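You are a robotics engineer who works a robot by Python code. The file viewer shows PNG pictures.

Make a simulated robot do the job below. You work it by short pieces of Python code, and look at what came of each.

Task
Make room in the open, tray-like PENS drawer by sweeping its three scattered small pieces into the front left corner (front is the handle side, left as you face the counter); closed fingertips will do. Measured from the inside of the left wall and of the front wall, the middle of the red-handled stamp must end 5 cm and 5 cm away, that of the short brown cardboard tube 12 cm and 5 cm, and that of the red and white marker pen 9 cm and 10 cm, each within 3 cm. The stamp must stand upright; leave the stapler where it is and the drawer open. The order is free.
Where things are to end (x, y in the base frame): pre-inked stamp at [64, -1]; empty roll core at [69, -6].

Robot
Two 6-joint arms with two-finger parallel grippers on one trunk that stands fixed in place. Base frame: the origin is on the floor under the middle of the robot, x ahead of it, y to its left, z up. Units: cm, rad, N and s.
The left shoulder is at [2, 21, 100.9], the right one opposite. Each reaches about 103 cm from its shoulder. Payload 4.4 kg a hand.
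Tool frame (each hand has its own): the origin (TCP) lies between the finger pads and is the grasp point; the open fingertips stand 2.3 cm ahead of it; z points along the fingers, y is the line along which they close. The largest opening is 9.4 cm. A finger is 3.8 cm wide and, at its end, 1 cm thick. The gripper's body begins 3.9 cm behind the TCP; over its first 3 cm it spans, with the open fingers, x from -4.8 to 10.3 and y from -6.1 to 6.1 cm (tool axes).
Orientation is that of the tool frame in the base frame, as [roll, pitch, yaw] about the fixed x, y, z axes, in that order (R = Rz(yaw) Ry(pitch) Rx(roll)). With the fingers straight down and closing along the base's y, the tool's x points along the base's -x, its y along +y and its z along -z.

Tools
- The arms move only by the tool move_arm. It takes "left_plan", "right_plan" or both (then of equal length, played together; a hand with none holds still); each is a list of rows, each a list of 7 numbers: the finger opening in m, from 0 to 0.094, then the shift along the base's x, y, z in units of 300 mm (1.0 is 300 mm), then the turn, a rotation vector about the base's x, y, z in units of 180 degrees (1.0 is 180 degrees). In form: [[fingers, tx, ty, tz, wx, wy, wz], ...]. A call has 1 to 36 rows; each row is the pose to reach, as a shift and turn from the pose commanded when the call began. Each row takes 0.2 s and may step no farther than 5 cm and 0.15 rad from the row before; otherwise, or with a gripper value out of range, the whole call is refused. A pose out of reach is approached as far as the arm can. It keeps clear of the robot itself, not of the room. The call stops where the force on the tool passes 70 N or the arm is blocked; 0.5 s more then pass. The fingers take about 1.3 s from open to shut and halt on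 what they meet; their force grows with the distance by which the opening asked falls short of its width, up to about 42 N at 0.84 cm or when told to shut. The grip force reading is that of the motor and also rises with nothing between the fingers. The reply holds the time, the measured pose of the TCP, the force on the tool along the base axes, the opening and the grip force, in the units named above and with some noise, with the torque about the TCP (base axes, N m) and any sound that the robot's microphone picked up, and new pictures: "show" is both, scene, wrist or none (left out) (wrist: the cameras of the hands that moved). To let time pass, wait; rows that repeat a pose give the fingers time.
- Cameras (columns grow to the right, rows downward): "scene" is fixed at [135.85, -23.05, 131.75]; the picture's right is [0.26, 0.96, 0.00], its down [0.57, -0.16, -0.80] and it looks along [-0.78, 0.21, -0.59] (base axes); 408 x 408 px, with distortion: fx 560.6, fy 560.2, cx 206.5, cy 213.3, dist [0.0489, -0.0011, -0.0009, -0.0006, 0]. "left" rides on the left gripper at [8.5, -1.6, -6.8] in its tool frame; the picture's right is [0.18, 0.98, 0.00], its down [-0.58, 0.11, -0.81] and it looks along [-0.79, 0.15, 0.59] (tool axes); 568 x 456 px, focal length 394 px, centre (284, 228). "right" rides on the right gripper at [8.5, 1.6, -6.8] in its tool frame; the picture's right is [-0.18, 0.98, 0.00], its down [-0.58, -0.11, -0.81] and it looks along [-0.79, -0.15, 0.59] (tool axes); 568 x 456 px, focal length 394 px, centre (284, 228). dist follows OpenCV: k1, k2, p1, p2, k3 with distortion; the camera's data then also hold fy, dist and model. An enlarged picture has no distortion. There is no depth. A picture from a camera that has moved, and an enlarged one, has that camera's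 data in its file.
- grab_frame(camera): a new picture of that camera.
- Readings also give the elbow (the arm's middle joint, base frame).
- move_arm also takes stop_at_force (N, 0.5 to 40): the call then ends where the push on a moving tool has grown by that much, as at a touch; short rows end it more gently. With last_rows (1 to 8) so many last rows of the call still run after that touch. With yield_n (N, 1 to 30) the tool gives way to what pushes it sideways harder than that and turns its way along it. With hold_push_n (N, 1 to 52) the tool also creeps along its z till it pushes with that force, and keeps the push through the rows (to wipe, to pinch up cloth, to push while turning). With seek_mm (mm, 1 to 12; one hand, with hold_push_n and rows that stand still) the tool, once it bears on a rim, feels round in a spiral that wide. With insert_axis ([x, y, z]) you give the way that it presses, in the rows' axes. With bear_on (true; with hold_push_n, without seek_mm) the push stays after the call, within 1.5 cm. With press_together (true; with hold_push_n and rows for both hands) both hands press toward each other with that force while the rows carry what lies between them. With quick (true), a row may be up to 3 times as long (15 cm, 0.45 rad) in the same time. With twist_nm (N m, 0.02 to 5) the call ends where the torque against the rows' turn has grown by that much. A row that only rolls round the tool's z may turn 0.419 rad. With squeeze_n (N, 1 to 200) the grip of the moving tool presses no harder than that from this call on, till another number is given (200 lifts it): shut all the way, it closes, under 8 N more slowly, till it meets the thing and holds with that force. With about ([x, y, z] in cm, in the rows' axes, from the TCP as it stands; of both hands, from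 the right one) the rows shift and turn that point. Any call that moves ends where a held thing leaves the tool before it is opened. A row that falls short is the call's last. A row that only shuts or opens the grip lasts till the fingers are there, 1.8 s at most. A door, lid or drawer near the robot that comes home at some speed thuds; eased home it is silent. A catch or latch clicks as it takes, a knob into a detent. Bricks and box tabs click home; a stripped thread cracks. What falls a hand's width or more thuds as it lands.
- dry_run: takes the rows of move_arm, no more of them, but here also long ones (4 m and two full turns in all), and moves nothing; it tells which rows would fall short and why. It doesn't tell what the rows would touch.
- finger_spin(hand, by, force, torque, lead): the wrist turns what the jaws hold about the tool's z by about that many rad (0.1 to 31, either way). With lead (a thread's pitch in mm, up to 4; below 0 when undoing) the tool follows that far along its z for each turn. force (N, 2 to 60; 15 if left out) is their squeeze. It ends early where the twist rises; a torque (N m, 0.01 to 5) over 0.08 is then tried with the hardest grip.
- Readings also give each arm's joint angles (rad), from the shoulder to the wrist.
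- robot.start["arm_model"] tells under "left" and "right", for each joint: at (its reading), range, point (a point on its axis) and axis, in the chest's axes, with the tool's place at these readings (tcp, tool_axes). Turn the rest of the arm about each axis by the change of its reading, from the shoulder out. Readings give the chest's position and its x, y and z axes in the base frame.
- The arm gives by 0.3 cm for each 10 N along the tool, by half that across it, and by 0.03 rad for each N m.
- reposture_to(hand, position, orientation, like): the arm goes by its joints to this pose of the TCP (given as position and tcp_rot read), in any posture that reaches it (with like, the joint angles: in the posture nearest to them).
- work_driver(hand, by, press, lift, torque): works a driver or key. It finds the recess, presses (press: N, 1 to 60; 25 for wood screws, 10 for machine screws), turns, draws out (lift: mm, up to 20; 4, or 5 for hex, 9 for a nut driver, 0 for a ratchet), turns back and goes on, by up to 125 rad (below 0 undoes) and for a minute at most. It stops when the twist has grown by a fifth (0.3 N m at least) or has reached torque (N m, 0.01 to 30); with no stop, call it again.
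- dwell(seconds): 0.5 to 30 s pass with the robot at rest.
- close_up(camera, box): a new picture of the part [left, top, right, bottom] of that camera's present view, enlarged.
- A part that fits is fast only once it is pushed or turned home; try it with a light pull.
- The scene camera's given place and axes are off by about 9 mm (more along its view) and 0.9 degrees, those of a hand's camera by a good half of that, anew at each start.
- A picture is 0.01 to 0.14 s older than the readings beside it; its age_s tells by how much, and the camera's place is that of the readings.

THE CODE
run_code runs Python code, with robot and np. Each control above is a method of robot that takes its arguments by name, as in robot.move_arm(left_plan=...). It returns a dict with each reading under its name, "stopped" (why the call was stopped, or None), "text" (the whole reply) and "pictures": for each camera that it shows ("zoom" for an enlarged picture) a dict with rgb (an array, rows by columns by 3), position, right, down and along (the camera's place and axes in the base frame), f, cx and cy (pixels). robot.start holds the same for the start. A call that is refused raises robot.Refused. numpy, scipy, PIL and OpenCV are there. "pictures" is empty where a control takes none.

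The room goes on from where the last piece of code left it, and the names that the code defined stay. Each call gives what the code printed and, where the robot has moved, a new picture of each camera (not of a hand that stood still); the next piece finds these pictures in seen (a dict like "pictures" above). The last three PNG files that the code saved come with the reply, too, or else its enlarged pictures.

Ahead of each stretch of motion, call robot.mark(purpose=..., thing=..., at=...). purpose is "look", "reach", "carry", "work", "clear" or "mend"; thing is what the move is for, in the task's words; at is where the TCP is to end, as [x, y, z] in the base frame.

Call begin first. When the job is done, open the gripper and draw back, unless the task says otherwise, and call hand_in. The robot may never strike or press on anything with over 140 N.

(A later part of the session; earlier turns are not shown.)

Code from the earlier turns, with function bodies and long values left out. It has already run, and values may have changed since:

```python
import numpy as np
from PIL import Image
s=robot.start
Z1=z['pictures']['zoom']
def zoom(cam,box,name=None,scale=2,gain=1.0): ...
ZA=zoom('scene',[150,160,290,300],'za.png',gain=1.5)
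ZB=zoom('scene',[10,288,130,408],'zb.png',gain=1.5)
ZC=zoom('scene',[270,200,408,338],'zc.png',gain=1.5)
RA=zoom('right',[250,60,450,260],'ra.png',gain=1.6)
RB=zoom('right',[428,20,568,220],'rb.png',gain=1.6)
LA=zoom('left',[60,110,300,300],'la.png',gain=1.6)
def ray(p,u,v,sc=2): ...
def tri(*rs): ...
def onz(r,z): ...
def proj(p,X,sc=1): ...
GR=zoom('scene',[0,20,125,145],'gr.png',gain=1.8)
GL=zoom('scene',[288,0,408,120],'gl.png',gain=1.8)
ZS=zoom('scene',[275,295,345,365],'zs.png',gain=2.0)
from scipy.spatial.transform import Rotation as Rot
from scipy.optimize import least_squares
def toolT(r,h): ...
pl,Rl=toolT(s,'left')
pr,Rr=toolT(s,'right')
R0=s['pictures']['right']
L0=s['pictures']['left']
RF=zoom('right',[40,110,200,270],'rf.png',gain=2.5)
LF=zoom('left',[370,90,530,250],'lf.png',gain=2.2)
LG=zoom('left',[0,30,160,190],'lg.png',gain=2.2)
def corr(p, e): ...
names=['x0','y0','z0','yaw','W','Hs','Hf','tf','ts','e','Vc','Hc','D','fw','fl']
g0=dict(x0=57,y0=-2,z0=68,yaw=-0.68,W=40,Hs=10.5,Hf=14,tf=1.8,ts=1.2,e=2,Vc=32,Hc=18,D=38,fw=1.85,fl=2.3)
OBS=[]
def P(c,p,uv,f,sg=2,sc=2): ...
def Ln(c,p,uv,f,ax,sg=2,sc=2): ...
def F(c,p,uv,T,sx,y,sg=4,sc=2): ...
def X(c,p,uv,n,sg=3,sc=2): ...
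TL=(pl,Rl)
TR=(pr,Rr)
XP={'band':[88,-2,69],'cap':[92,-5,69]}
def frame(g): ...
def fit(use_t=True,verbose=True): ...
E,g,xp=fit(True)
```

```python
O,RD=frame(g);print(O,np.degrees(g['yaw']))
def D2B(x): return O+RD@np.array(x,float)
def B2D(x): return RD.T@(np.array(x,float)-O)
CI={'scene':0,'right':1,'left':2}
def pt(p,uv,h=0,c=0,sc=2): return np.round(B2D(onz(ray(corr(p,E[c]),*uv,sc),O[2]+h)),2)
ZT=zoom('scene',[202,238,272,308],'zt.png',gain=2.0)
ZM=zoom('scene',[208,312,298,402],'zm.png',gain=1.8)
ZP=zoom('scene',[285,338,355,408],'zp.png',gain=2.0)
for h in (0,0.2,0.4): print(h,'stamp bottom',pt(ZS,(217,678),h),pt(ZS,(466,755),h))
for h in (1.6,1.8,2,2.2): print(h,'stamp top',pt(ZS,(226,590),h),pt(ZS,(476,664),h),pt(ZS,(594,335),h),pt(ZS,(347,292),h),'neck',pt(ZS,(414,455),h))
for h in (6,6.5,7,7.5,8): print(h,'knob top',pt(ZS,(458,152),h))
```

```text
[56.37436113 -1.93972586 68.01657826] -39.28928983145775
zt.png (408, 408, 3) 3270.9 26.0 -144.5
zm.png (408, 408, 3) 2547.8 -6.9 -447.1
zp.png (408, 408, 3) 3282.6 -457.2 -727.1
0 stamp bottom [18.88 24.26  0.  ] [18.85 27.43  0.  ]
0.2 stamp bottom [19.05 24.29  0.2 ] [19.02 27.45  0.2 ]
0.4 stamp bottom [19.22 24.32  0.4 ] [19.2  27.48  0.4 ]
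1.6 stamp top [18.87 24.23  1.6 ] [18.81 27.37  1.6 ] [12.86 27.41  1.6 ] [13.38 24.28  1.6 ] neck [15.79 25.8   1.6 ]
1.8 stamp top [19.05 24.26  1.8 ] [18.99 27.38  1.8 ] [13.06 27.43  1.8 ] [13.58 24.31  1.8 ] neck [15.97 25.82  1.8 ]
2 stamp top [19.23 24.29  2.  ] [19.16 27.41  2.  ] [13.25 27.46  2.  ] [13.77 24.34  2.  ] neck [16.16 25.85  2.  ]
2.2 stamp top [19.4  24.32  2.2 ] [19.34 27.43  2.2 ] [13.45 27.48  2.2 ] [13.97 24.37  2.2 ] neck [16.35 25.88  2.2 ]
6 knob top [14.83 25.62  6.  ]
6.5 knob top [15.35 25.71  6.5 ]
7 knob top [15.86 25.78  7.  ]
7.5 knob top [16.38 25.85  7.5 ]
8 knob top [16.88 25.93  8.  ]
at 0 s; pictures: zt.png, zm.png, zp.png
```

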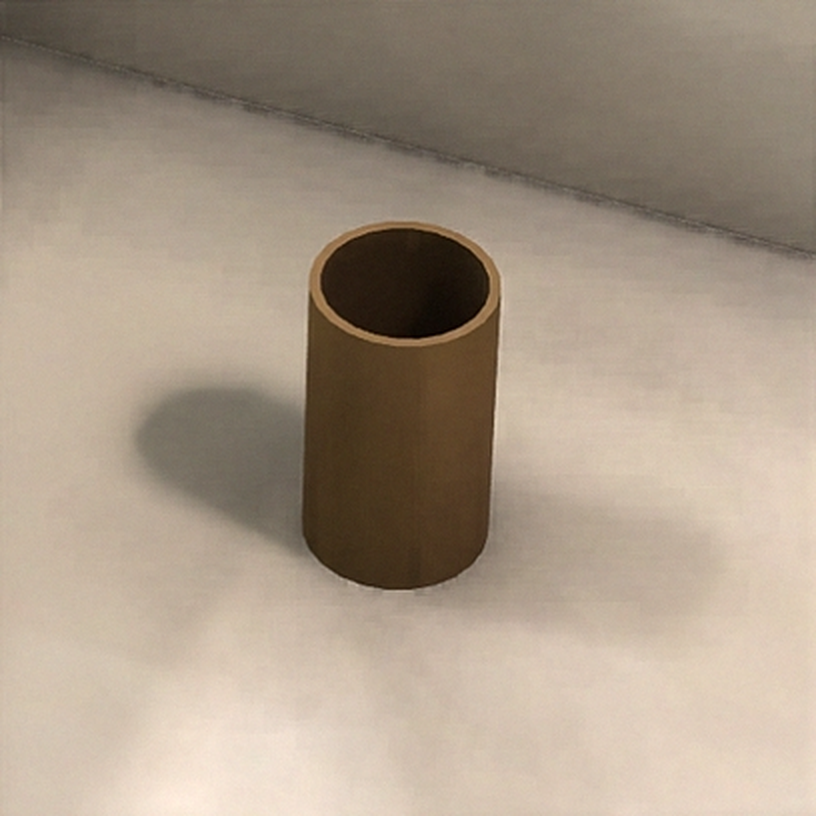

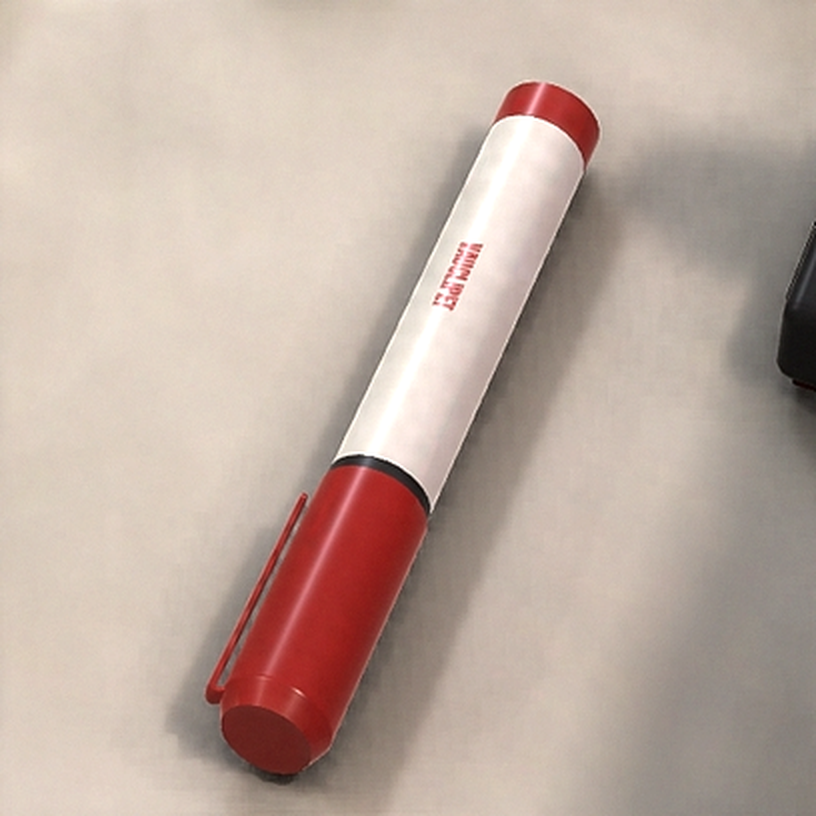

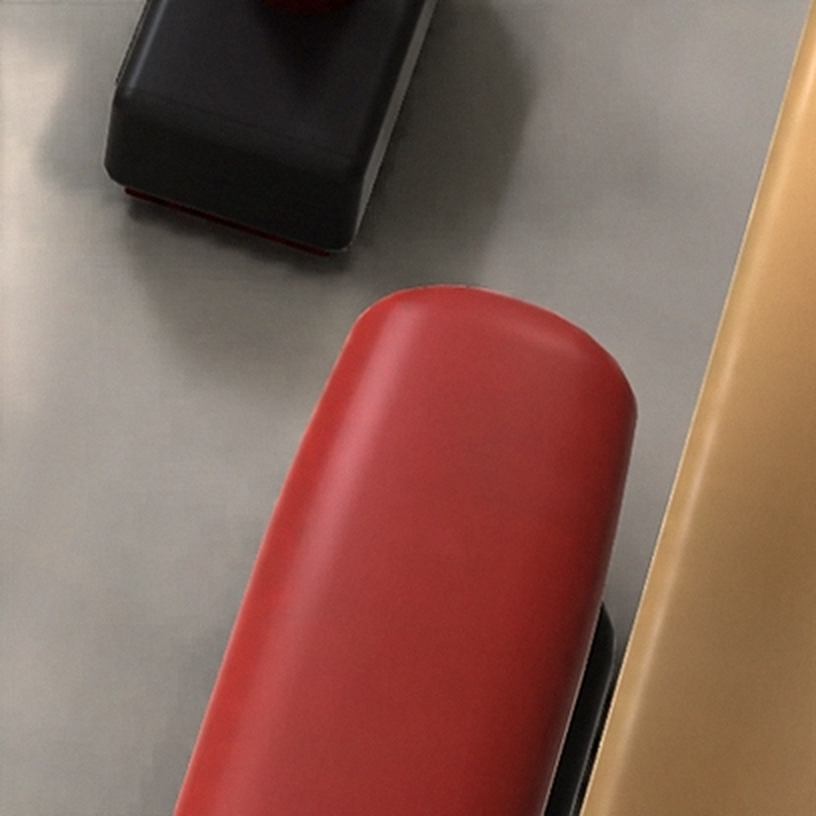

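```python
print('tube base',pt(ZT,(396,530)),pt(ZT,(302,530)),pt(ZT,(490,530)),pt(ZT,(394,590)))
for h in (4,4.5,5): print(h,pt(ZT,(404,284),h))
print('marker',pt(ZM,(268,739),0.95),pt(ZM,(552,120),0.9),pt(ZM,(330,465),0.9),pt(ZM,(430,516),0.9))
for h in (4,5,6): print('stapler',h,pt(ZP,(360,315),h),pt(ZP,(520,300),h),pt(ZP,(636,400),h),pt(ZP,(175,816),h),pt(ZP,(548,816),h))
print('stapler base',pt(ZP,(603,600),1),pt(ZP,(616,640),1),'from right cam',pt(RB,(915,622),0,1),pt(RB,(1136,455),0,1))
# hand outline from the scene view of the left hand
def tpl(p,uv,T,ax,val):
    o,d=ray(corr(p,E[0]),*uv);o=T[1].T@(o-T[0]);d=T[1].T@d
    return np.round(o+d*(val-o[ax])/d[ax],2)
print('rail bottom near corner',tpl(GL,(400,537),TL,2,-3.9),tpl(GR,(412,500),TR,2,-3.9))
print('rail top',tpl(GL,(413,458),TL,1,-5.2),tpl(GL,(316,385),TL,1,-5.2))
print('box',[tpl(GL,uv,TL,0,-4.8) for uv in [(568,527),(690,517),(590,383),(711,372)]])
print('boxR',[tpl(GR,uv,TR,0,-4.8) for uv in [(60,548),(240,530),(22,358),(212,345)]])
print('teal',[tpl(GL,uv,TL,1,-5.2) for uv in [(432,322),(340,262),(415,452),(325,380)]])
print('flange',[tpl(GL,uv,TL,0,0) for uv in [(413,245),(718,265)]])
from PIL import ImageDraw
def overlay(p,c,T,segs,name,gain=1.8,sc=2):
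    im=Image.fromarray(np.clip(p['rgb']*gain,0,255).astype(np.uint8));im=im.resize((im.width*sc,im.height*sc),Image.LANCZOS);d=ImageDraw.Draw(im);q=corr(p,E[c])
    for sg in segs: d.line([proj(q,T[0]+T[1]@np.array(x),sc) for x in sg],fill=(255,255,0))
    im.save(name)
def boxs(x0,x1,y0,y1,z0,z1):
    r=lambda z:[(x0,y0,z),(x1,y0,z),(x1,y1,z),(x0,y1,z),(x0,y0,z)]
    return [r(z0),r(z1)]+[[a,b] for a,b in zip(r(z0),r(z1))]
def circ(r,z,cx=0,cy=0): return [[(cx+r*np.cos(t),cy+r*np.sin(t),z) for t in np.linspace(0,2*np.pi,40)]]
segs=boxs(-2.6,2.6,-5.3,5.3,-3.9,-10)+boxs(-4.8,-2.6,-1.8,1.8,-5,-9.3)+circ(4,-10.3)+circ(4,-11.8)+boxs(-1.9,1.9,-5.7,-4.7,2.3,-3.9)+boxs(7,10.3,-3.3,0,-6,-9.5)
overlay(GL,0,TL,segs,'o1.png');overlay(GR,0,TR,segs,'o2.png')
```

```text
tube base [ 8.21 11.25  0.  ] [ 8.74 10.01  0.  ] [ 7.68 12.5   0.  ] [ 9.4  11.67  0.  ]
4 [ 7.51 10.98  4.  ]
4.5 [ 8.07 11.18  4.5 ]
5 [ 8.62 11.37  5.  ]
marker [29.32 19.43  0.95] [15.85 19.44  0.9 ] [24.14 18.51  0.9 ] [24.47 20.28  0.9 ]
stapler 4 [23.11 28.16  4.  ] [22.17 29.79  4.  ] [23.06 31.32  4.  ] [30.43 28.    4.  ] [28.88 31.65  4.  ]
stapler 5 [23.96 28.26  5.  ] [23.04 29.87  5.  ] [23.91 31.37  5.  ] [31.18 28.1   5.  ] [29.64 31.69  5.  ]
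stapler 6 [24.82 28.36  6.  ] [23.91 29.94  6.  ] [24.77 31.43  6.  ] [31.9  28.21  6.  ] [30.4  31.74  6.  ]
stapler base [23.48 31.45  1.  ] [23.97 31.7   1.  ] from right cam [31.87 28.54  0.  ] [25.17 28.28  0.  ]
rail bottom near corner [-2.39 -4.73 -3.9 ] [-2.55  4.62 -3.9 ]
rail top [-3.23 -5.2  -6.21] [ 1.73 -5.2  -6.23]
box [array([-4.8 , -1.78, -4.75]), array([-4.8 ,  1.46, -4.64]), array([-4.8 , -1.87, -8.21]), array([-4.8 ,  1.26, -8.15])]
boxR [array([-4.8 , -1.59, -4.7 ]), array([-4.8 ,  1.51, -4.65]), array([-4.8 , -1.53, -8.22]), array([-4.8 ,  1.63, -8.1 ])]
teal [array([-3.16, -5.2 , -9.4 ]), array([ 1.38, -5.2 , -9.34]), array([-3.28, -5.2 , -6.37]), array([ 1.33, -5.2 , -6.49])]
flange [array([  0.  ,  -4.12, -10.08]), array([ 0.  ,  4.21, -8.85])]
at 0 s; pictures: o1.png, o2.png
```

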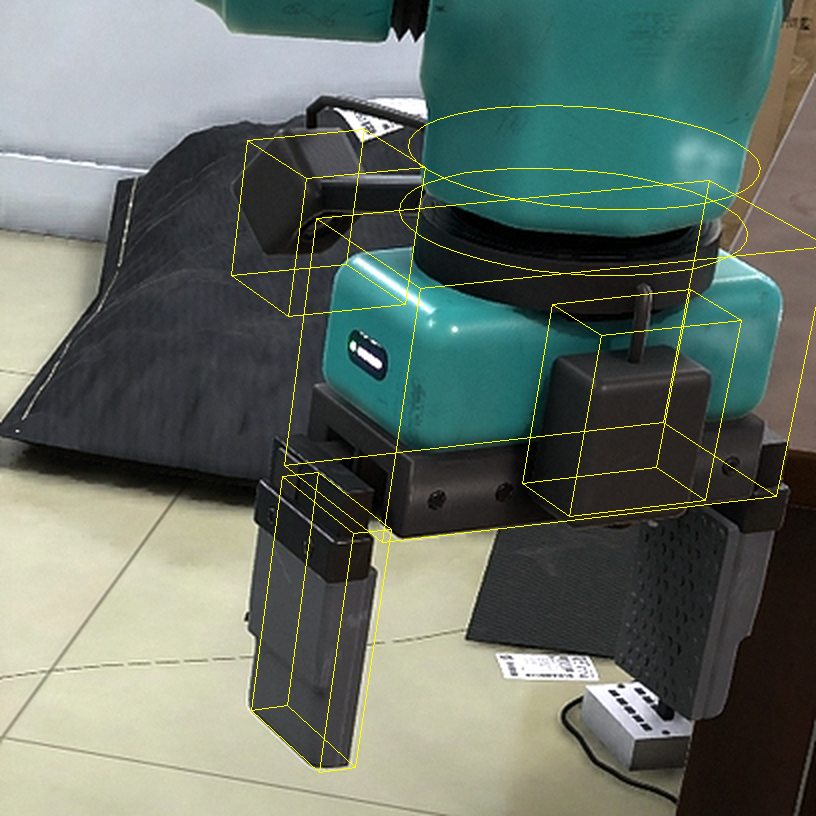

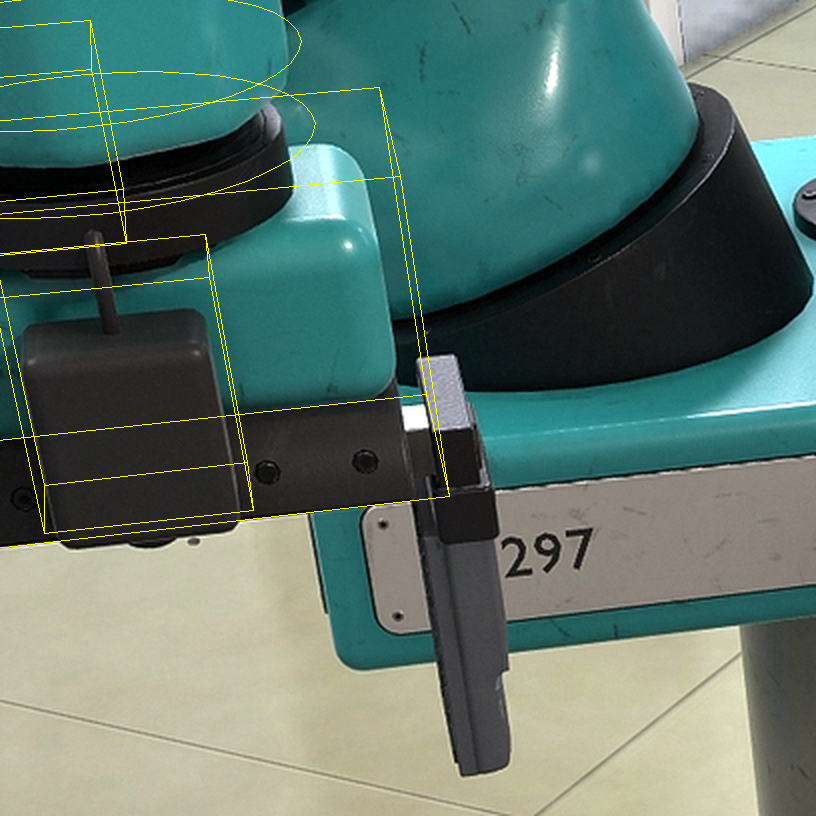

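```python
def cam_axes(hand):
    sg=-1 if hand=='left' else 1
    return np.array([8.5,1.6*sg,-6.8]),np.array([[-0.183*sg,0.983,0],[-0.582,-0.108*sg,-0.806],[-0.793,-0.147*sg,0.592]]).T
c0,C=cam_axes('left')
segs=[[c0+C@np.array(x) for x in sg] for sg in boxs(-1.3,1.3,-1.3,1.3,-2.4,0)]
overlay(GL,0,TL,segs+circ(4.3,-14)+boxs(-2.5,2.5,-4.7,4.7,-3.9,-9),'o1.png')
def bpts(x0,x1,y0,y1,z0,z1,d=0.4):
    ax=[np.linspace(a,b,max(2,int(abs(b-a)/d)+1)) for a,b in((x0,x1),(y0,y1),(z0,z1))]
    G=np.stack(np.meshgrid(*ax,indexing='ij'),-1);m=np.ones(G.shape[:3],bool);m[1:-1,1:-1,1:-1]=False
    return G[m]
def cpts(r,z0,z1): return np.array([(r*np.cos(t),r*np.sin(t),z) for z in np.arange(z0,z1+.01,0.5) for t in np.linspace(0,2*np.pi,48,endpoint=False)])
def handpts(hand):
    c0,C=cam_axes(hand)
    return {'tip':bpts(-1.9,1.9,-1,1,0,2.3,0.25),'finger':np.r_[bpts(-1.9,1.9,-1.35,1.35,-2.7,0),bpts(-2.05,2.05,-1.45,1.45,-3.9,-2.7)],
     'body':np.r_[bpts(-2.55,2.55,-4.75,4.75,-9,-3.9),bpts(-4.8,-2.5,-1.65,1.65,-8.3,-4.4)],
     'cam':np.r_[c0+bpts(-1.4,1.4,-1.4,1.4,-2.5,0.1)@C.T,bpts(3,8.5,min(0,c0[1])-.7,max(0,c0[1])+.7,-9.8,-7.6)],
     'wrist':np.r_[cpts(3.7,-10.7,-9),cpts(4.4,-22,-11)]}
HP={h:handpts(h) for h in('left','right')}
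def sdbox(P,lo,hi):
    lo=np.array(lo,float);hi=np.array(hi,float);q=np.abs(P-(lo+hi)/2)-(hi-lo)/2
    return np.linalg.norm(np.maximum(q,0),axis=1)+np.minimum(q.max(1),0)
def sdcyl(P,c,r,h0,h1):
    q=np.c_[np.linalg.norm(P[:,:2]-c[:2],axis=1)-r,np.abs(P[:,2]-(h0+h1)/2)-(h1-h0)/2]
    return np.linalg.norm(np.maximum(q,0),axis=1)+np.minimum(q.max(1),0)
def loc(P,o): return (P-[o[0],o[1],0])@Rot.from_euler('z',o[2],degrees=True).as_matrix()
ST=dict(tube=np.array([8.2,11.25]),stamp=np.array([16.15,25.85,180.]),marker=np.array([22.6,19.43,0.]))
def env(P,st):
    return {'floor':P[:,2],'lwall':sdbox(P,(-1.2,0,0),(0,43,10.9)),'rwall':sdbox(P,(40,0,0),(41.2,43,10.9)),'front':sdbox(P,(-2.1,-1.8,-3),(42.2,0,13.8)),
     'counter':sdbox(P,(-60,32.5,13.8),(60,90,17.3)),'stapler':sdbox(P,(22.8,28.1,0),(38,32,6)),
     'tube':sdcyl(P,st['tube'],1.36,0,4.6),'sbase':sdbox(loc(P,st['stamp']),(-2.9,-1.6,0),(2.9,1.6,2)),
     'knob':np.minimum(sdcyl(P,st['stamp'],1.4,5,6.8),sdcyl(P,st['stamp'],1.15,2,7.35)),
     'marker':sdbox(loc(P,st['marker']),(-6.75,-.95,0),(6.75,.95,1.9))}
def clear(hand,poses,sts=None,lim=2.5):
    best={}
    for i,(p,R) in enumerate(poses):
        st=ST if sts is None else {**ST,**(sts if isinstance(sts,dict) else sts[i])}
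        for n,Pn in HP[hand].items():
            for k,d in env((p+Pn@R.T-O)@RD,st).items():
                m=d.min()
                if k not in best or m<best[k][0]: best[k]=(round(m,2),n,i)
    return {k:v for k,v in best.items() if v[0]<lim}
def pose(c,head,fwd,side,ref=(1.9,0,2.3)):
    # c: drawer coords of the tool point ref; head: heading of the tool's x (deg); fwd/side: wrist leans ahead / to the left of that heading
    R=RD@Rot.from_euler('ZXY',[head,-side,fwd],degrees=True).as_matrix()@np.diag([1,-1,-1.])
    return D2B(c)-R@np.array(ref),R
CH=np.array(s['chest position']);AM=s['arm_model']
def fk(hand,q):
    m=AM[hand];R=np.eye(3);t=np.zeros(3);J=[]
    for a,p,ax,qi in zip(m['at'],m['point'],m['axis'],q):
        J.append(CH+R@p+t);ax=np.array(ax);n=np.linalg.norm(ax)
        if n<.5: continue
        Ri=Rot.from_rotvec(ax/n*(qi-a)).as_matrix();t=t+R@(p-Ri@p);R=R@Ri
    return CH+R@m['tcp']+t,R@np.array(m['tool_axes']).T,J
def ik(hand,T,q0):
    idx=[0,1,3,4,5,6]
    def f(x):
        q=np.zeros(7);q[idx]=x;p,R,_=fk(hand,q);return np.r_[p-T[0],20*Rot.from_matrix(R@T[1].T).as_rotvec()]
    o=least_squares(f,np.array(q0)[idx]);q=np.zeros(7);q[idx]=o.x;return q,np.abs(o.fun).max()
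def reach(hand,T): return np.linalg.norm(T[0]-17.7*T[1][:,2]-CH-AM[hand]['point'][1])
def dirv(a): return np.array([np.cos(np.radians(a)),np.sin(np.radians(a))])
# tube stroke
t0=ST['tube'];t1=np.array([12.1,5.1]);hd=np.degrees(np.arctan2(*(t1-t0)[::-1]))%360
tp=[pose([*(t0+(t1-t0)*a-dirv(hd)*1.36),1.4],hd,-10,20) for a in np.linspace(-0.15,1,8)]
print('tube',hd,clear('left',tp,{'tube':t1}));print(ik('left',tp[0],s['left_joint angles']),ik('left',tp[-1],s['left_joint angles']))
# stamp stroke
def stamp_path(R=7,th=82.5,ax=2.0,n=12,m=8):
    a0=ST['stamp'][:2]+dirv(180)*ax;out=[]
    for t in np.linspace(0,th,n):
        a=a0+R*np.array([-np.sin(np.radians(t)),np.cos(np.radians(t))-1]);out.append(np.r_[a-dirv(180+t)*ax,180+t])
    e=out[-1];Ls=(e[1]-5.1)/-dirv(e[2])[1]
    return out+[np.r_[e[:2]+dirv(e[2])*l,e[2]] for l in np.linspace(0,Ls,m+1)[1:]]
sp=stamp_path();q=s['left_joint angles']
for i,o in enumerate(sp):
    fw=np.interp(i,[0,3,7,11,19],[7,7,7,4,-13]);sd=np.interp(i,[0,3,7,11,19],[22,20,10,8,8]);h=np.interp(i,[0,11,19],[1,1,1.35])
    T=pose([*(o[:2]-dirv(o[2])*(2.9+max(0,(1.9-h)*np.tan(np.radians(fw))))),h],o[2],fw,sd);q,e=ik('left',T,q)
    print(i,np.round(o,1),round(reach('left',T),1),np.round(q,2),clear('left',[T],{'stamp':o,'tube':t1},2))
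```

```text
tube 302.38067770656926 {'floor': (0.44, 'tip', 7), 'lwall': (1.73, 'body', 0), 'front': (1.99, 'cam', 7), 'tube': (0.0, 'tip', 7)}
(array([-0.18826394,  1.33317448,  0.        ,  1.06170072, -0.13589897,  1.14884201,  1.81468408]), 5.684341886080802e-14) (array([-0.29263018,  1.39112312,  0.        ,  1.00146981, -0.09046854,  1.1591213 ,  1.89151036]), 1.1368683772161603e-13)
0 [ 16.2  25.8 180. ] 83.9 [-0.24  1.56  0.    0.7  -0.87  0.86  0.05] {'floor': (0.63, 'tip', 0), 'stapler': (1.49, 'tip', 0), 'sbase': (-0.05, 'tip', 0), 'knob': (0.49, 'body', 0)}
1 [ 15.2  26.1 187.5] 84.3 [-0.23  1.57  0.    0.65 -0.85  0.92  0.13] {'floor': (0.64, 'tip', 0), 'stapler': (1.04, 'tip', 0), 'sbase': (-0.05, 'tip', 0), 'knob': (0.48, 'body', 0)}
2 [ 14.3  26.1 195. ] 84.5 [-0.22  1.59  0.    0.61 -0.83  0.98  0.22] {'floor': (0.65, 'tip', 0), 'stapler': (1.97, 'tip', 0), 'sbase': (-0.05, 'tip', 0), 'knob': (0.48, 'body', 0)}
3 [ 13.3  26.1 202.5] 84.6 [-0.22  1.59  0.    0.59 -0.81  1.03  0.32] {'floor': (0.66, 'tip', 0), 'sbase': (-0.05, 'tip', 0), 'knob': (0.48, 'body', 0)}
4 [ 12.4  25.9 210. ] 84.5 [-0.2   1.58  0.    0.59 -0.76  1.06  0.41] {'floor': (0.7, 'tip', 0), 'sbase': (-0.05, 'tip', 0), 'knob': (0.46, 'body', 0)}
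5 [ 11.5  25.6 217.5] 84.1 [-0.19  1.54  0.    0.64 -0.73  1.06  0.52] {'floor': (0.74, 'tip', 0), 'counter': (1.95, 'body', 0), 'sbase': (-0.03, 'tip', 0), 'knob': (0.46, 'body', 0)}
6 [ 10.6  25.2 225. ] 83.5 [-0.18  1.5   0.    0.71 -0.7   1.04  0.64] {'floor': (0.78, 'tip', 0), 'counter': (1.56, 'body', 0), 'sbase': (-0.01, 'tip', 0), 'knob': (0.43, 'body', 0)}
7 [  9.8  24.7 232.5] 82.6 [-0.17  1.46  0.    0.8  -0.67  1.01  0.78] {'floor': (0.83, 'tip', 0), 'counter': (1.45, 'body', 0), 'sbase': (-0.01, 'tip', 0), 'knob': (0.4, 'body', 0)}
8 [  9.1  24.1 240. ] 82.1 [-0.16  1.43  0.    0.85 -0.65  1.01  0.9 ] {'floor': (0.83, 'tip', 0), 'counter': (1.74, 'body', 0), 'sbase': (-0.01, 'tip', 0), 'knob': (0.45, 'body', 0)}
9 [  8.4  23.4 247.5] 81.4 [-0.16  1.41  0.    0.9  -0.64  1.01  1.03] {'floor': (0.84, 'tip', 0), 'counter': (1.9, 'body', 0), 'sbase': (-0.01, 'tip', 0), 'knob': (0.5, 'body', 0)}
10 [  7.9  22.6 255. ] 80.7 [-0.15  1.38  0.    0.95 -0.61  1.01  1.16] {'floor': (0.85, 'tip', 0), 'sbase': (-0.01, 'tip', 0), 'knob': (0.56, 'body', 0)}
11 [  7.5  21.7 262.5] 79.9 [-0.15  1.36  0.    1.01 -0.59  0.99  1.29] {'floor': (0.86, 'tip', 0), 'sbase': (-0.01, 'tip', 0), 'knob': (0.62, 'body', 0)}
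12 [  7.2  19.7 262.5] 79.0 [-0.16  1.34  0.    1.06 -0.55  0.98  1.3 ] {'floor': (0.9, 'tip', 0), 'sbase': (-0.01, 'tip', 0), 'knob': (0.82, 'body', 0)}
13 [  6.9  17.6 262.5] 78.2 [-0.18  1.32  0.    1.1  -0.52  0.97  1.3 ] {'floor': (0.93, 'tip', 0), 'sbase': (-0.0, 'tip', 0), 'knob': (1.03, 'body', 0)}
14 [  6.6  15.5 262.5] 77.4 [-0.19  1.31  0.    1.14 -0.48  0.96  1.3 ] {'floor': (0.84, 'tip', 0), 'sbase': (-0.0, 'tip', 0), 'knob': (1.26, 'body', 0)}
15 [  6.4  13.4 262.5] 76.6 [-0.21  1.3   0.    1.18 -0.43  0.96  1.3 ] {'floor': (0.74, 'tip', 0), 'sbase': (-0.0, 'tip', 0), 'knob': (1.49, 'body', 0)}
16 [  6.1  11.3 262.5] 75.8 [-0.23  1.29  0.    1.21 -0.39  0.95  1.3 ] {'floor': (0.65, 'tip', 0), 'sbase': (-0.0, 'tip', 0), 'knob': (1.72, 'body', 0)}
17 [  5.8   9.3 262.5] 75.0 [-0.24  1.28  0.    1.24 -0.35  0.94  1.29] {'floor': (0.55, 'tip', 0), 'sbase': (-0.0, 'tip', 0), 'knob': (1.84, 'tip', 0)}
18 [  5.6   7.2 262.5] 74.3 [-0.26  1.28  0.    1.27 -0.3   0.93  1.29] {'floor': (0.46, 'tip', 0), 'sbase': (0.0, 'tip', 0), 'knob': (1.85, 'tip', 0)}
19 [  5.3   5.1 262.5] 73.5 [-0.27  1.27  0.    1.3  -0.25  0.93  1.28] {'floor': (0.36, 'tip', 0), 'lwall': (1.95, 'body', 0), 'front': (0.45, 'cam', 0), 'sbase': (0.0, 'tip', 0), 'knob': (1.85, 'tip', 0)}
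at 0 s; pictures: o1.png
```

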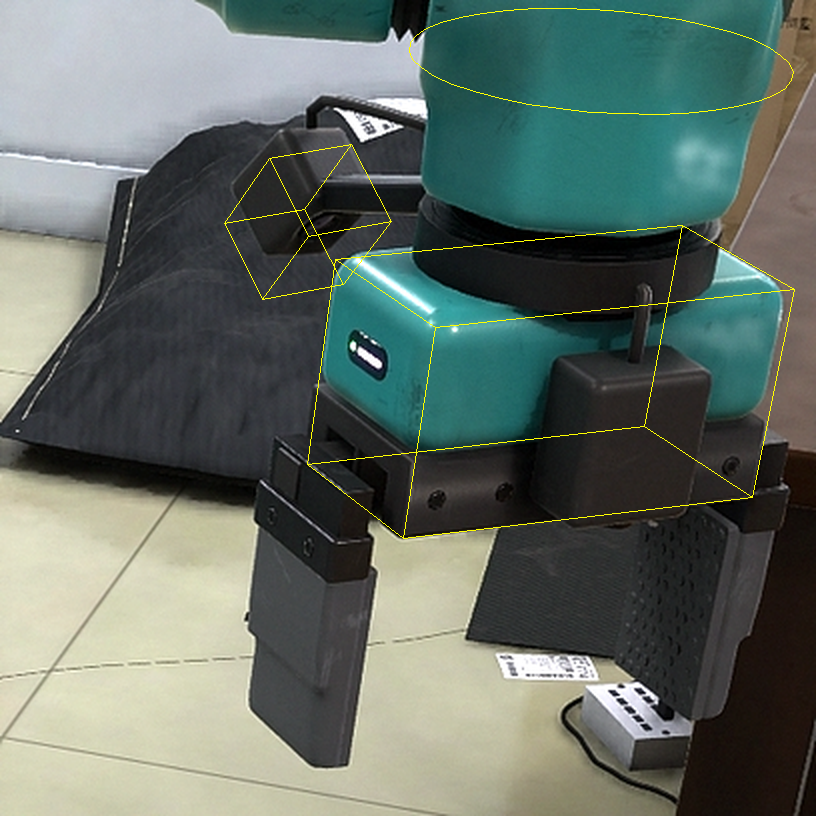

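```python
for h in HP:
    c0,C=cam_axes(h);HP[h]['cam']=np.r_[c0+bpts(-1.3,1.3,-1.3,1.3,-2.9,0.0)@C.T,bpts(3,8.5,min(0,c0[1])-.7,max(0,c0[1])+.7,-9.8,-7.6)]
CMD={'left':(pl.copy(),Rl.copy()),'right':(pr.copy(),Rr.copy())}
def rows(hand,poses,grip=0.0):
    p0,R0_=CMD[hand];gr=np.broadcast_to(grip,len(poses))
    return [[float(gi),*((p-p0)/30).tolist(),*(Rot.from_matrix(R@R0_.T).as_rotvec()/np.pi).tolist()] for (p,R),gi in zip(poses,gr)]
def spose(o,fw,sd,h,gap=0): return pose([*(o[:2]-dirv(o[2])*(2.9+gap+max(0,(1.9-h)*np.tan(np.radians(fw))))),h],o[2],fw,sd)
key=[tp[0],tp[-1],spose(sp[0],7,22,4,0.8),spose(sp[0],7,22,1,0.7)]+[spose(sp[i],7,sd,1) for i,sd in[(0,22),(2,20),(3,20),(4,18),(6,12)]]+[spose(sp[11],4,8,1),spose(sp[19],-15,8,1.4)]
print([round(reach('left',T),1) for T in key])
print(robot.dry_run(left_plan=rows('left',key))['text'])
# marker, right hand
q=s['right_joint angles']
opts={'cam ahead':[pose([30.3,19.43,0.8],180,14,24),pose([15.75,19.43,0.8],180,0,8),pose([9,21.4,0.8],270,0,5),pose([9,11.3,0.9],270,-8,5)]}
for n,kk in opts.items():
    for T in kk:
        q,e=ik('right',T,q);print(n,round(reach('right',T),1),np.round(q,2),clear('right',[T],{'stamp':np.array([5.3,5.6,262]),'tube':t1},3))
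    print(robot.dry_run(right_plan=rows('right',kk))['text'])
```

```text
[77.4, 78.3, 84.1, 84.6, 83.9, 84.5, 84.6, 84.5, 83.4, 79.9, 73.9]
every row is in reach
cam ahead 84.4 [-0.14  1.6   0.    0.46 -0.36  0.69  1.03] {'floor': (0.39, 'tip', 0), 'marker': (0.59, 'tip', 0)}
cam ahead 82.1 [-0.28  1.49  0.    0.77 -0.33  0.89  1.16] {'floor': (0.66, 'tip', 0), 'marker': (-0.85, 'tip', 0)}
cam ahead 83.9 [-0.39  1.62  0.    0.53 -0.27  1.18 -0.36] {'floor': (0.71, 'tip', 0)}
cam ahead 77.7 [-0.34  1.38  0.    1.1  -0.38  0.99 -0.26] {'floor': (0.29, 'tip', 0), 'front': (2.86, 'cam', 0), 'knob': (2.76, 'cam', 0)}
every row is in reach
at 0 s; pictures: scene
```

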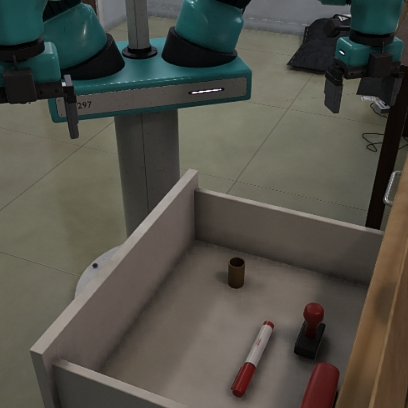

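```python
from scipy.interpolate import PchipInterpolator, CubicSpline
def par(T,ref=(1.9,0,2.3)):
    a=Rot.from_matrix(RD.T@T[1]@np.diag([1,-1,-1.])).as_euler('ZXY',degrees=True)
    return np.r_[B2D(T[0]+T[1]@np.array(ref)),a[0]%360,a[2],-a[1]]
def P6(k): return pose(k[:3],*k[3:6])
def ease(n,a=0.3,b=0.3):
    t=np.linspace(0,1,1001);v=np.minimum(1,np.minimum(t/max(a,1e-6),(1-t)/max(b,1e-6)));v=np.sin(v*np.pi/2);c=np.cumsum(v);c=(c-c[0])/(c[-1]-c[0])
    return np.interp(np.arange(1,n+1)/n,t,c)
def spline(keys,n,a=0.3,b=0.3):
    K=np.array(keys,float);wt=np.array([1,1,1,.2,.2,.2]);d=np.r_[0,np.cumsum(np.linalg.norm(np.diff(K,axis=0)*wt,axis=1))]
    Q=PchipInterpolator(d,K)(np.linspace(0,d[-1],400));l=np.r_[0,np.cumsum(np.linalg.norm(np.diff(Q,axis=0)*wt,axis=1))]
    return np.array([np.interp(ease(n,a,b)*l[-1],l,Q[:,j]) for j in range(6)]).T
def steps(hand,poses):
    A=[CMD[hand]]+list(poses)
    return round(max(np.linalg.norm(a[0]-b[0]) for a,b in zip(A,A[1:])),2),round(max(Rot.from_matrix(a[1]@b[1].T).magnitude() for a,b in zip(A,A[1:])),3),round(max(reach(hand,T) for T in poses),1)
def go(left=None,right=None,gl=0.0,gr=0.0,**kw):
    a={}
    if left is not None:a['left_plan']=rows('left',left,gl)
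    if right is not None:a['right_plan']=rows('right',right,gr)
    r=robot.move_arm(**a,**kw);print('stopped',r['stopped'],'t',r['clock'])
    for h,pp in(('left',left),('right',right)):
        if pp is None:continue
        CMD[h]=pp[-1] if not r['stopped'] else toolT(r,h)
        print(h,'want',np.round(par(pp[-1]),2),'is',np.round(par(toolT(r,h)),2),'F',r[h+'_wrist_force'],'w',r[h+'_gripper_width'],r[h+'_grip_force'])
    return r
k0=par(CMD['left']);print(k0)
tb=t0-dirv(hd)*(1.36+1.0)
K=spline([k0,[-3,18.5,18.5,262,-4,8],[6.2,14.6,12,294,-7,18],[*(t0-dirv(hd)*2.7),5.5,hd,-10,20]],16)
PP=[P6(k) for k in K];print(np.round(K,1));print(steps('left',PP),clear('left',PP,lim=6))
print(robot.dry_run(left_plan=rows('left',PP))['text'])
```

```text
[-20.80907027  21.8101848   22.78342214 219.32324638   0.          -0.03395655]
[[-20.3  21.8  22.8 220.3  -0.1   0.1]
 [-18.9  21.6  22.6 223.2  -0.4   0.4]
 [-16.7  21.3  22.4 227.8  -0.8   1. ]
 [-14.   20.9  21.9 233.7  -1.3   2. ]
 [-11.1  20.4  21.2 240.4  -2.    3.2]
 [ -8.3  19.8  20.4 247.5  -2.6   4.7]
 [ -5.5  19.2  19.5 254.7  -3.3   6.3]
 [ -2.9  18.5  18.5 262.3  -4.    8.1]
 [ -0.3  17.6  17.4 269.9  -4.6  10.2]
 [  2.2  16.7  16.2 277.5  -5.2  12.7]
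 [  4.4  15.7  14.6 285.2  -5.9  15.3]
 [  6.1  14.8  12.5 292.7  -6.8  17.7]
 [  6.5  14.1   9.8 297.9  -8.   19. ]
 [  6.7  13.8   7.5 300.6  -9.1  19.6]
 [  6.8  13.6   6.  302.   -9.8  19.9]
 [  6.8  13.5   5.5 302.4 -10.   20. ]]
(2.85, 0.144, 76.8) {'floor': (4.54, 'tip', 15), 'lwall': (2.02, 'body', 15), 'tube': (1.56, 'tip', 15)}
every row is in reach
at 0 s; pictures: scene
```

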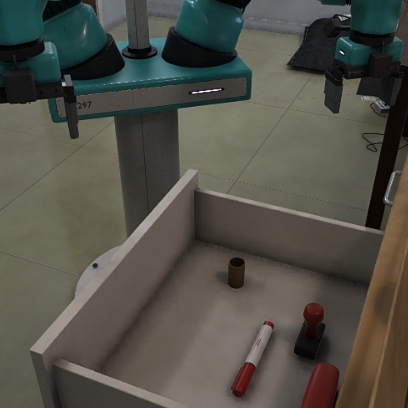

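```python
robot.mark(purpose='reach',thing='short brown cardboard tube',at=pose([*tb,1.5],hd,-10,20)[0].round(1).tolist())
r=go(left=PP,gl=np.clip(np.linspace(0.082,-0.095,16),0,1))
T1=toolT(r,'left')
L1=robot.grab_frame(camera='left')['pictures']['left']
S1=zoom('scene',[190,190,300,300],'s1.png',gain=1.8)
I3=(O,RD)
def cyl(c,r,h0,h1): return circ(r,h0,*c[:2])+circ(r,h1,*c[:2])
dr=[[(0,v,0) for v in np.linspace(0,20,21)],[(u,0,0) for u in np.linspace(0,20,21)]]
overlay(L1,2,I3,cyl(t0,1.36,0,4.6)+[[(0,v,0) for v in np.linspace(10,42,21)]],'o1.png')
overlay(S1,0,T1,boxs(-1.9,1.9,-1,1,2.3,0)+boxs(-2.5,2.5,-4.7,4.7,-3.9,-9),'o2.png')
```

```text
stopped None t 3.7
left want [  6.75  13.53   5.5  302.38 -10.    20.  ] is [  6.77  13.58   5.41 302.22 -10.06  19.86] F [-0.1, -0.2, 0.0] w 0.0 32.5
s1.png (408, 408, 3) 2078.6 61.3 86.4
at 4 s; pictures: scene, left, s1.png, o1.png, o2.png
```

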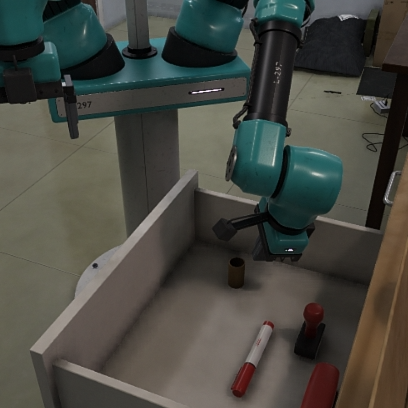

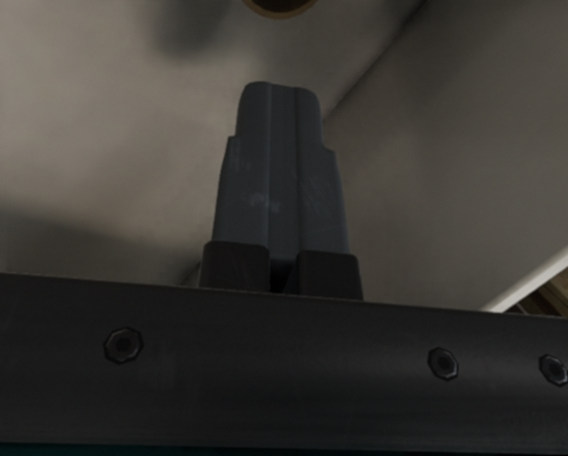

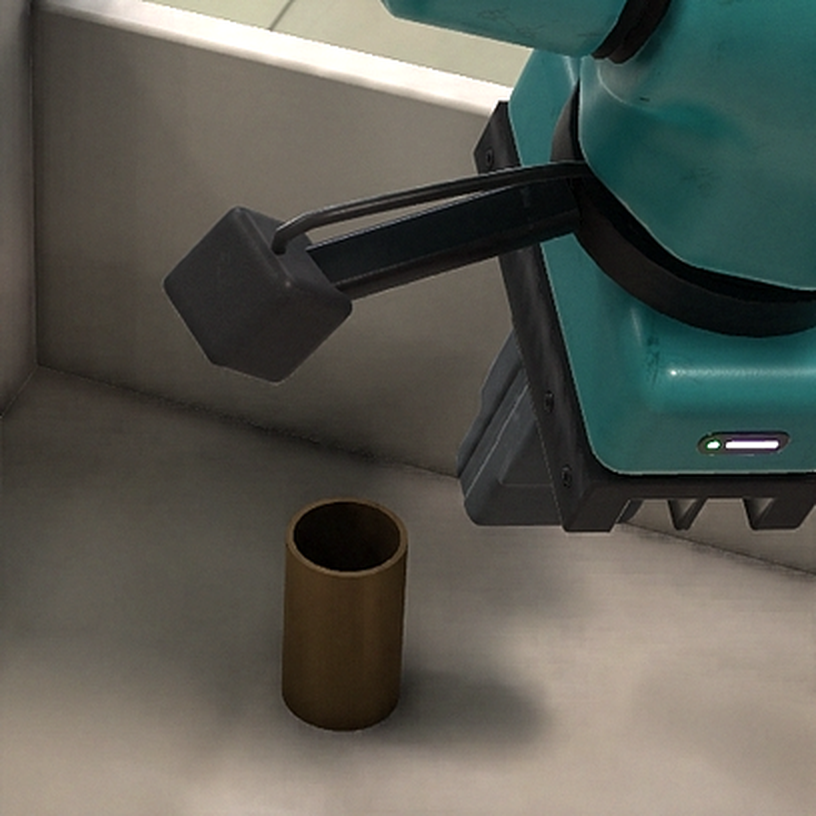

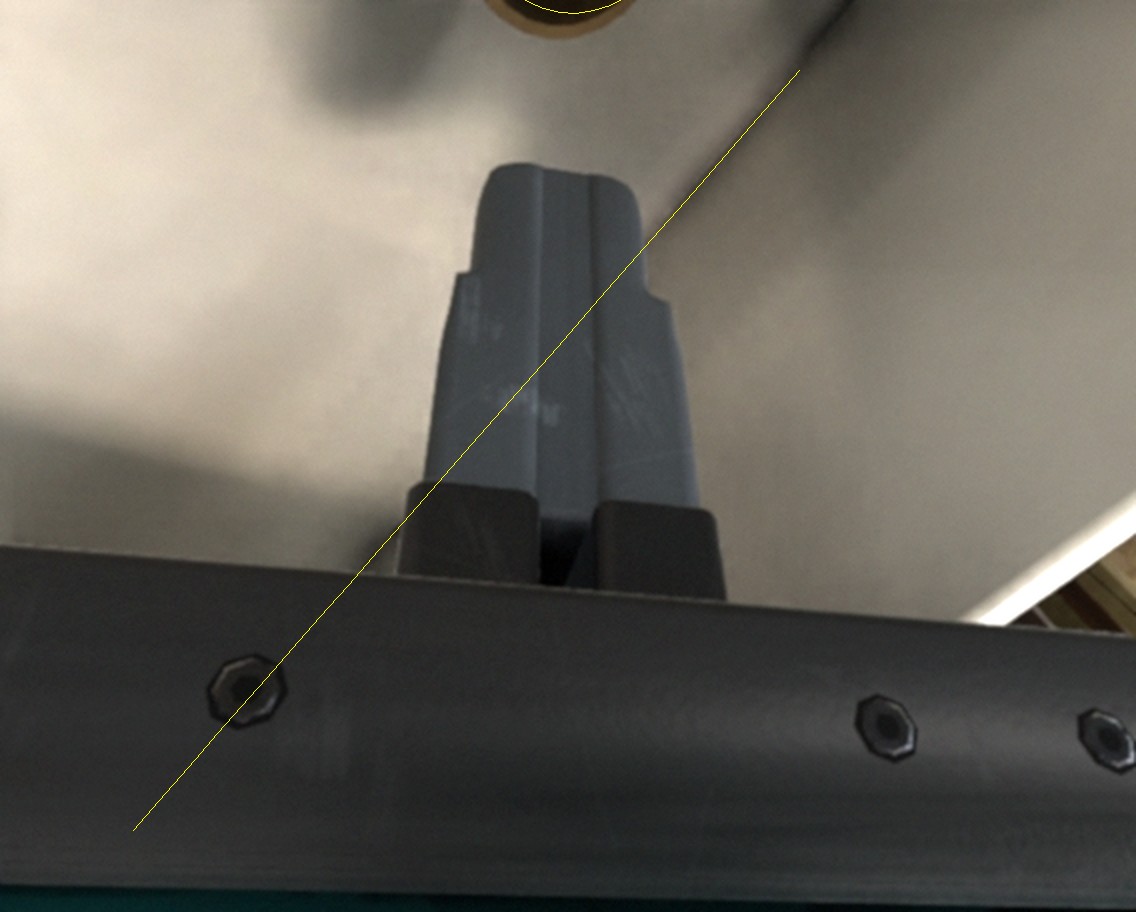

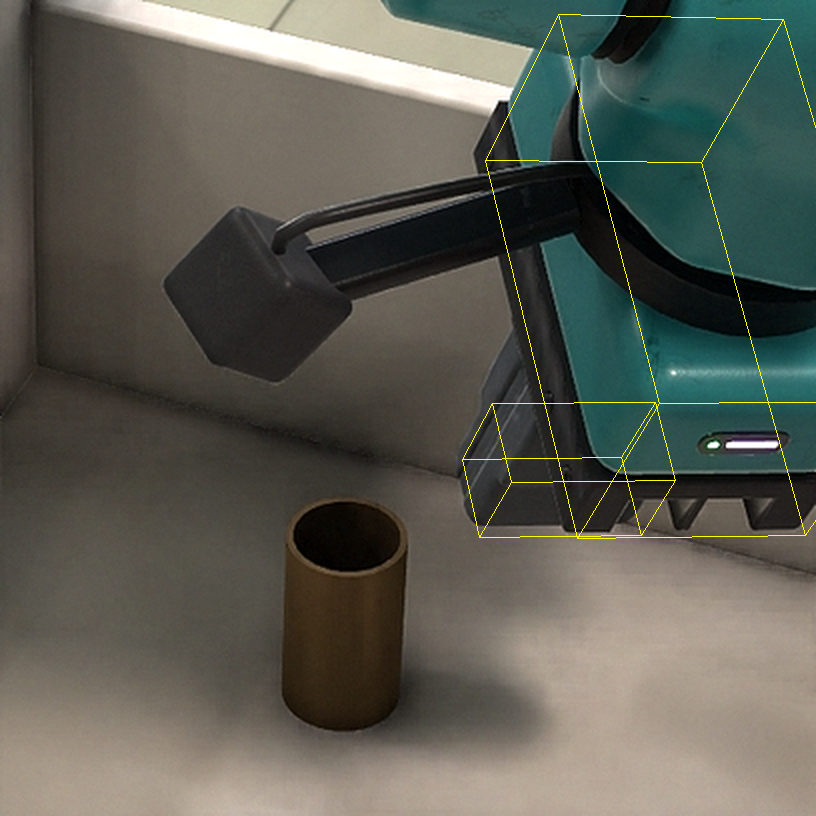

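```python
def K_(c,p,uv,T,x,sg=3,sc=2):
    # a known tool point, entered as a finger observation with a shifted origin
    OBS.append(('F',c,p,uv,((T[0]+T[1]@(np.array(x)-[0,0,2.3]),T[1]),0,0),sg,sc))
K_(0,S1,(566,532),T1,(2.45,-4.68,-3.9),2);K_(0,S1,(499,101),T1,(2.45,4.68,-5.8),5);K_(0,GL,(400,537),TL,(-2.45,-4.68,-3.9));K_(0,GR,(412,500),TR,(-2.45,4.68,-3.9))
F(0,S1,(462,497),T1,1,0,3);F(2,L1,(567,170),T1,1,0,3)
for uv in[(850,0),(650,235),(365,560)]:Ln(2,L1,uv,'0,0,0',1,4)
for uv in[(1136,487),(965,622)]:Ln(2,L1,uv,'0,0,Hs',1,4)
E,g,xp=fit();O,RD=frame(g);I3=(O,RD);print(np.degrees(g['yaw']))
print('tube',pt(ZT,(396,530)),pt(ZT,(404,284),4.6),'rim from hand',pt(L1,(558,39),4.6,2),pt(L1,(484,0),4.6,2),pt(L1,(637,0),4.6,2))
t0=pt(ZT,(396,530))[:2]
overlay(L1,2,I3,cyl(t0,1.36,0,4.6)+[[(0,v,0) for v in np.linspace(10,42,21)]],'o1.png')
S2=zoom('scene',[200,100,370,270])
q=r['left_joint angles'];p_,R_,J=fk('left',q);print(q,p_,T1[0])
def wristframe(hand,q):
    q2=np.array(q);q2[6]=0;p,R,_=fk(hand,q2);return p,R
Tw=wristframe('left',q)
def ycirc(r,y): return [[(r*np.cos(t),y,-17.7+r*np.sin(t)) for t in np.linspace(0,2*np.pi,40)]]
overlay(S2,0,(T1[0],Tw[1]),ycirc(4.3,4.5)+ycirc(4.3,-3.5)+ycirc(4.3,-9)+[[(0,-12,-17.7),(0,8,-17.7)],[(0,0,0),(0,0,-25)]],'o2.png')
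```

```text
cost 43.171818064873136 128 max 2.367851240417432
[[ 1.142 -0.593 -0.591  0.017  0.004  0.005]
 [ 0.059 -0.112 -0.311  0.003  0.004 -0.002]
 [ 0.161  0.265  1.115 -0.     0.015  0.004]]
{'x0': (56.37, 0.07), 'y0': (-1.9, 0.05), 'z0': (67.75, 0.08), 'yaw': (-0.68, 0.0), 'W': (40.2, 0.08), 'Hs': (10.92, 0.05), 'Hf': (13.81, 0.05), 'tf': (1.78, 0.03), 'ts': (1.11, 0.03), 'e': (2.11, 0.03), 'Vc': (32.74, 0.07), 'Hc': (17.3, 0.11), 'D': (42.96, 0.29), 'fw': (1.82, 0.02), 'fl': (2.33, 0.05)}
targets [63.4  -1.16 67.75] [68.84 -5.57 67.75] {'band': array([24.56, 19.49,  1.25]), 'cap': array([29.48, 19.55,  1.08])}
-38.995842784674934
tube [ 8.23 11.32 -0.  ] [ 8.16 11.28  4.6 ] rim from hand [ 7.34 12.58  4.6 ] [ 8.39 12.82  4.6 ] [ 6.79 11.63  4.6 ]
None (408, 408, 3) 1346.8 16.1 271.6
[-0.202, 1.267, 0.0, 1.093, -0.129, 1.182, 1.819] [71.217647    6.56277587 75.38007224] [71.14  6.46 75.24]
at 4 s; pictures: o1.png, o2.png
```

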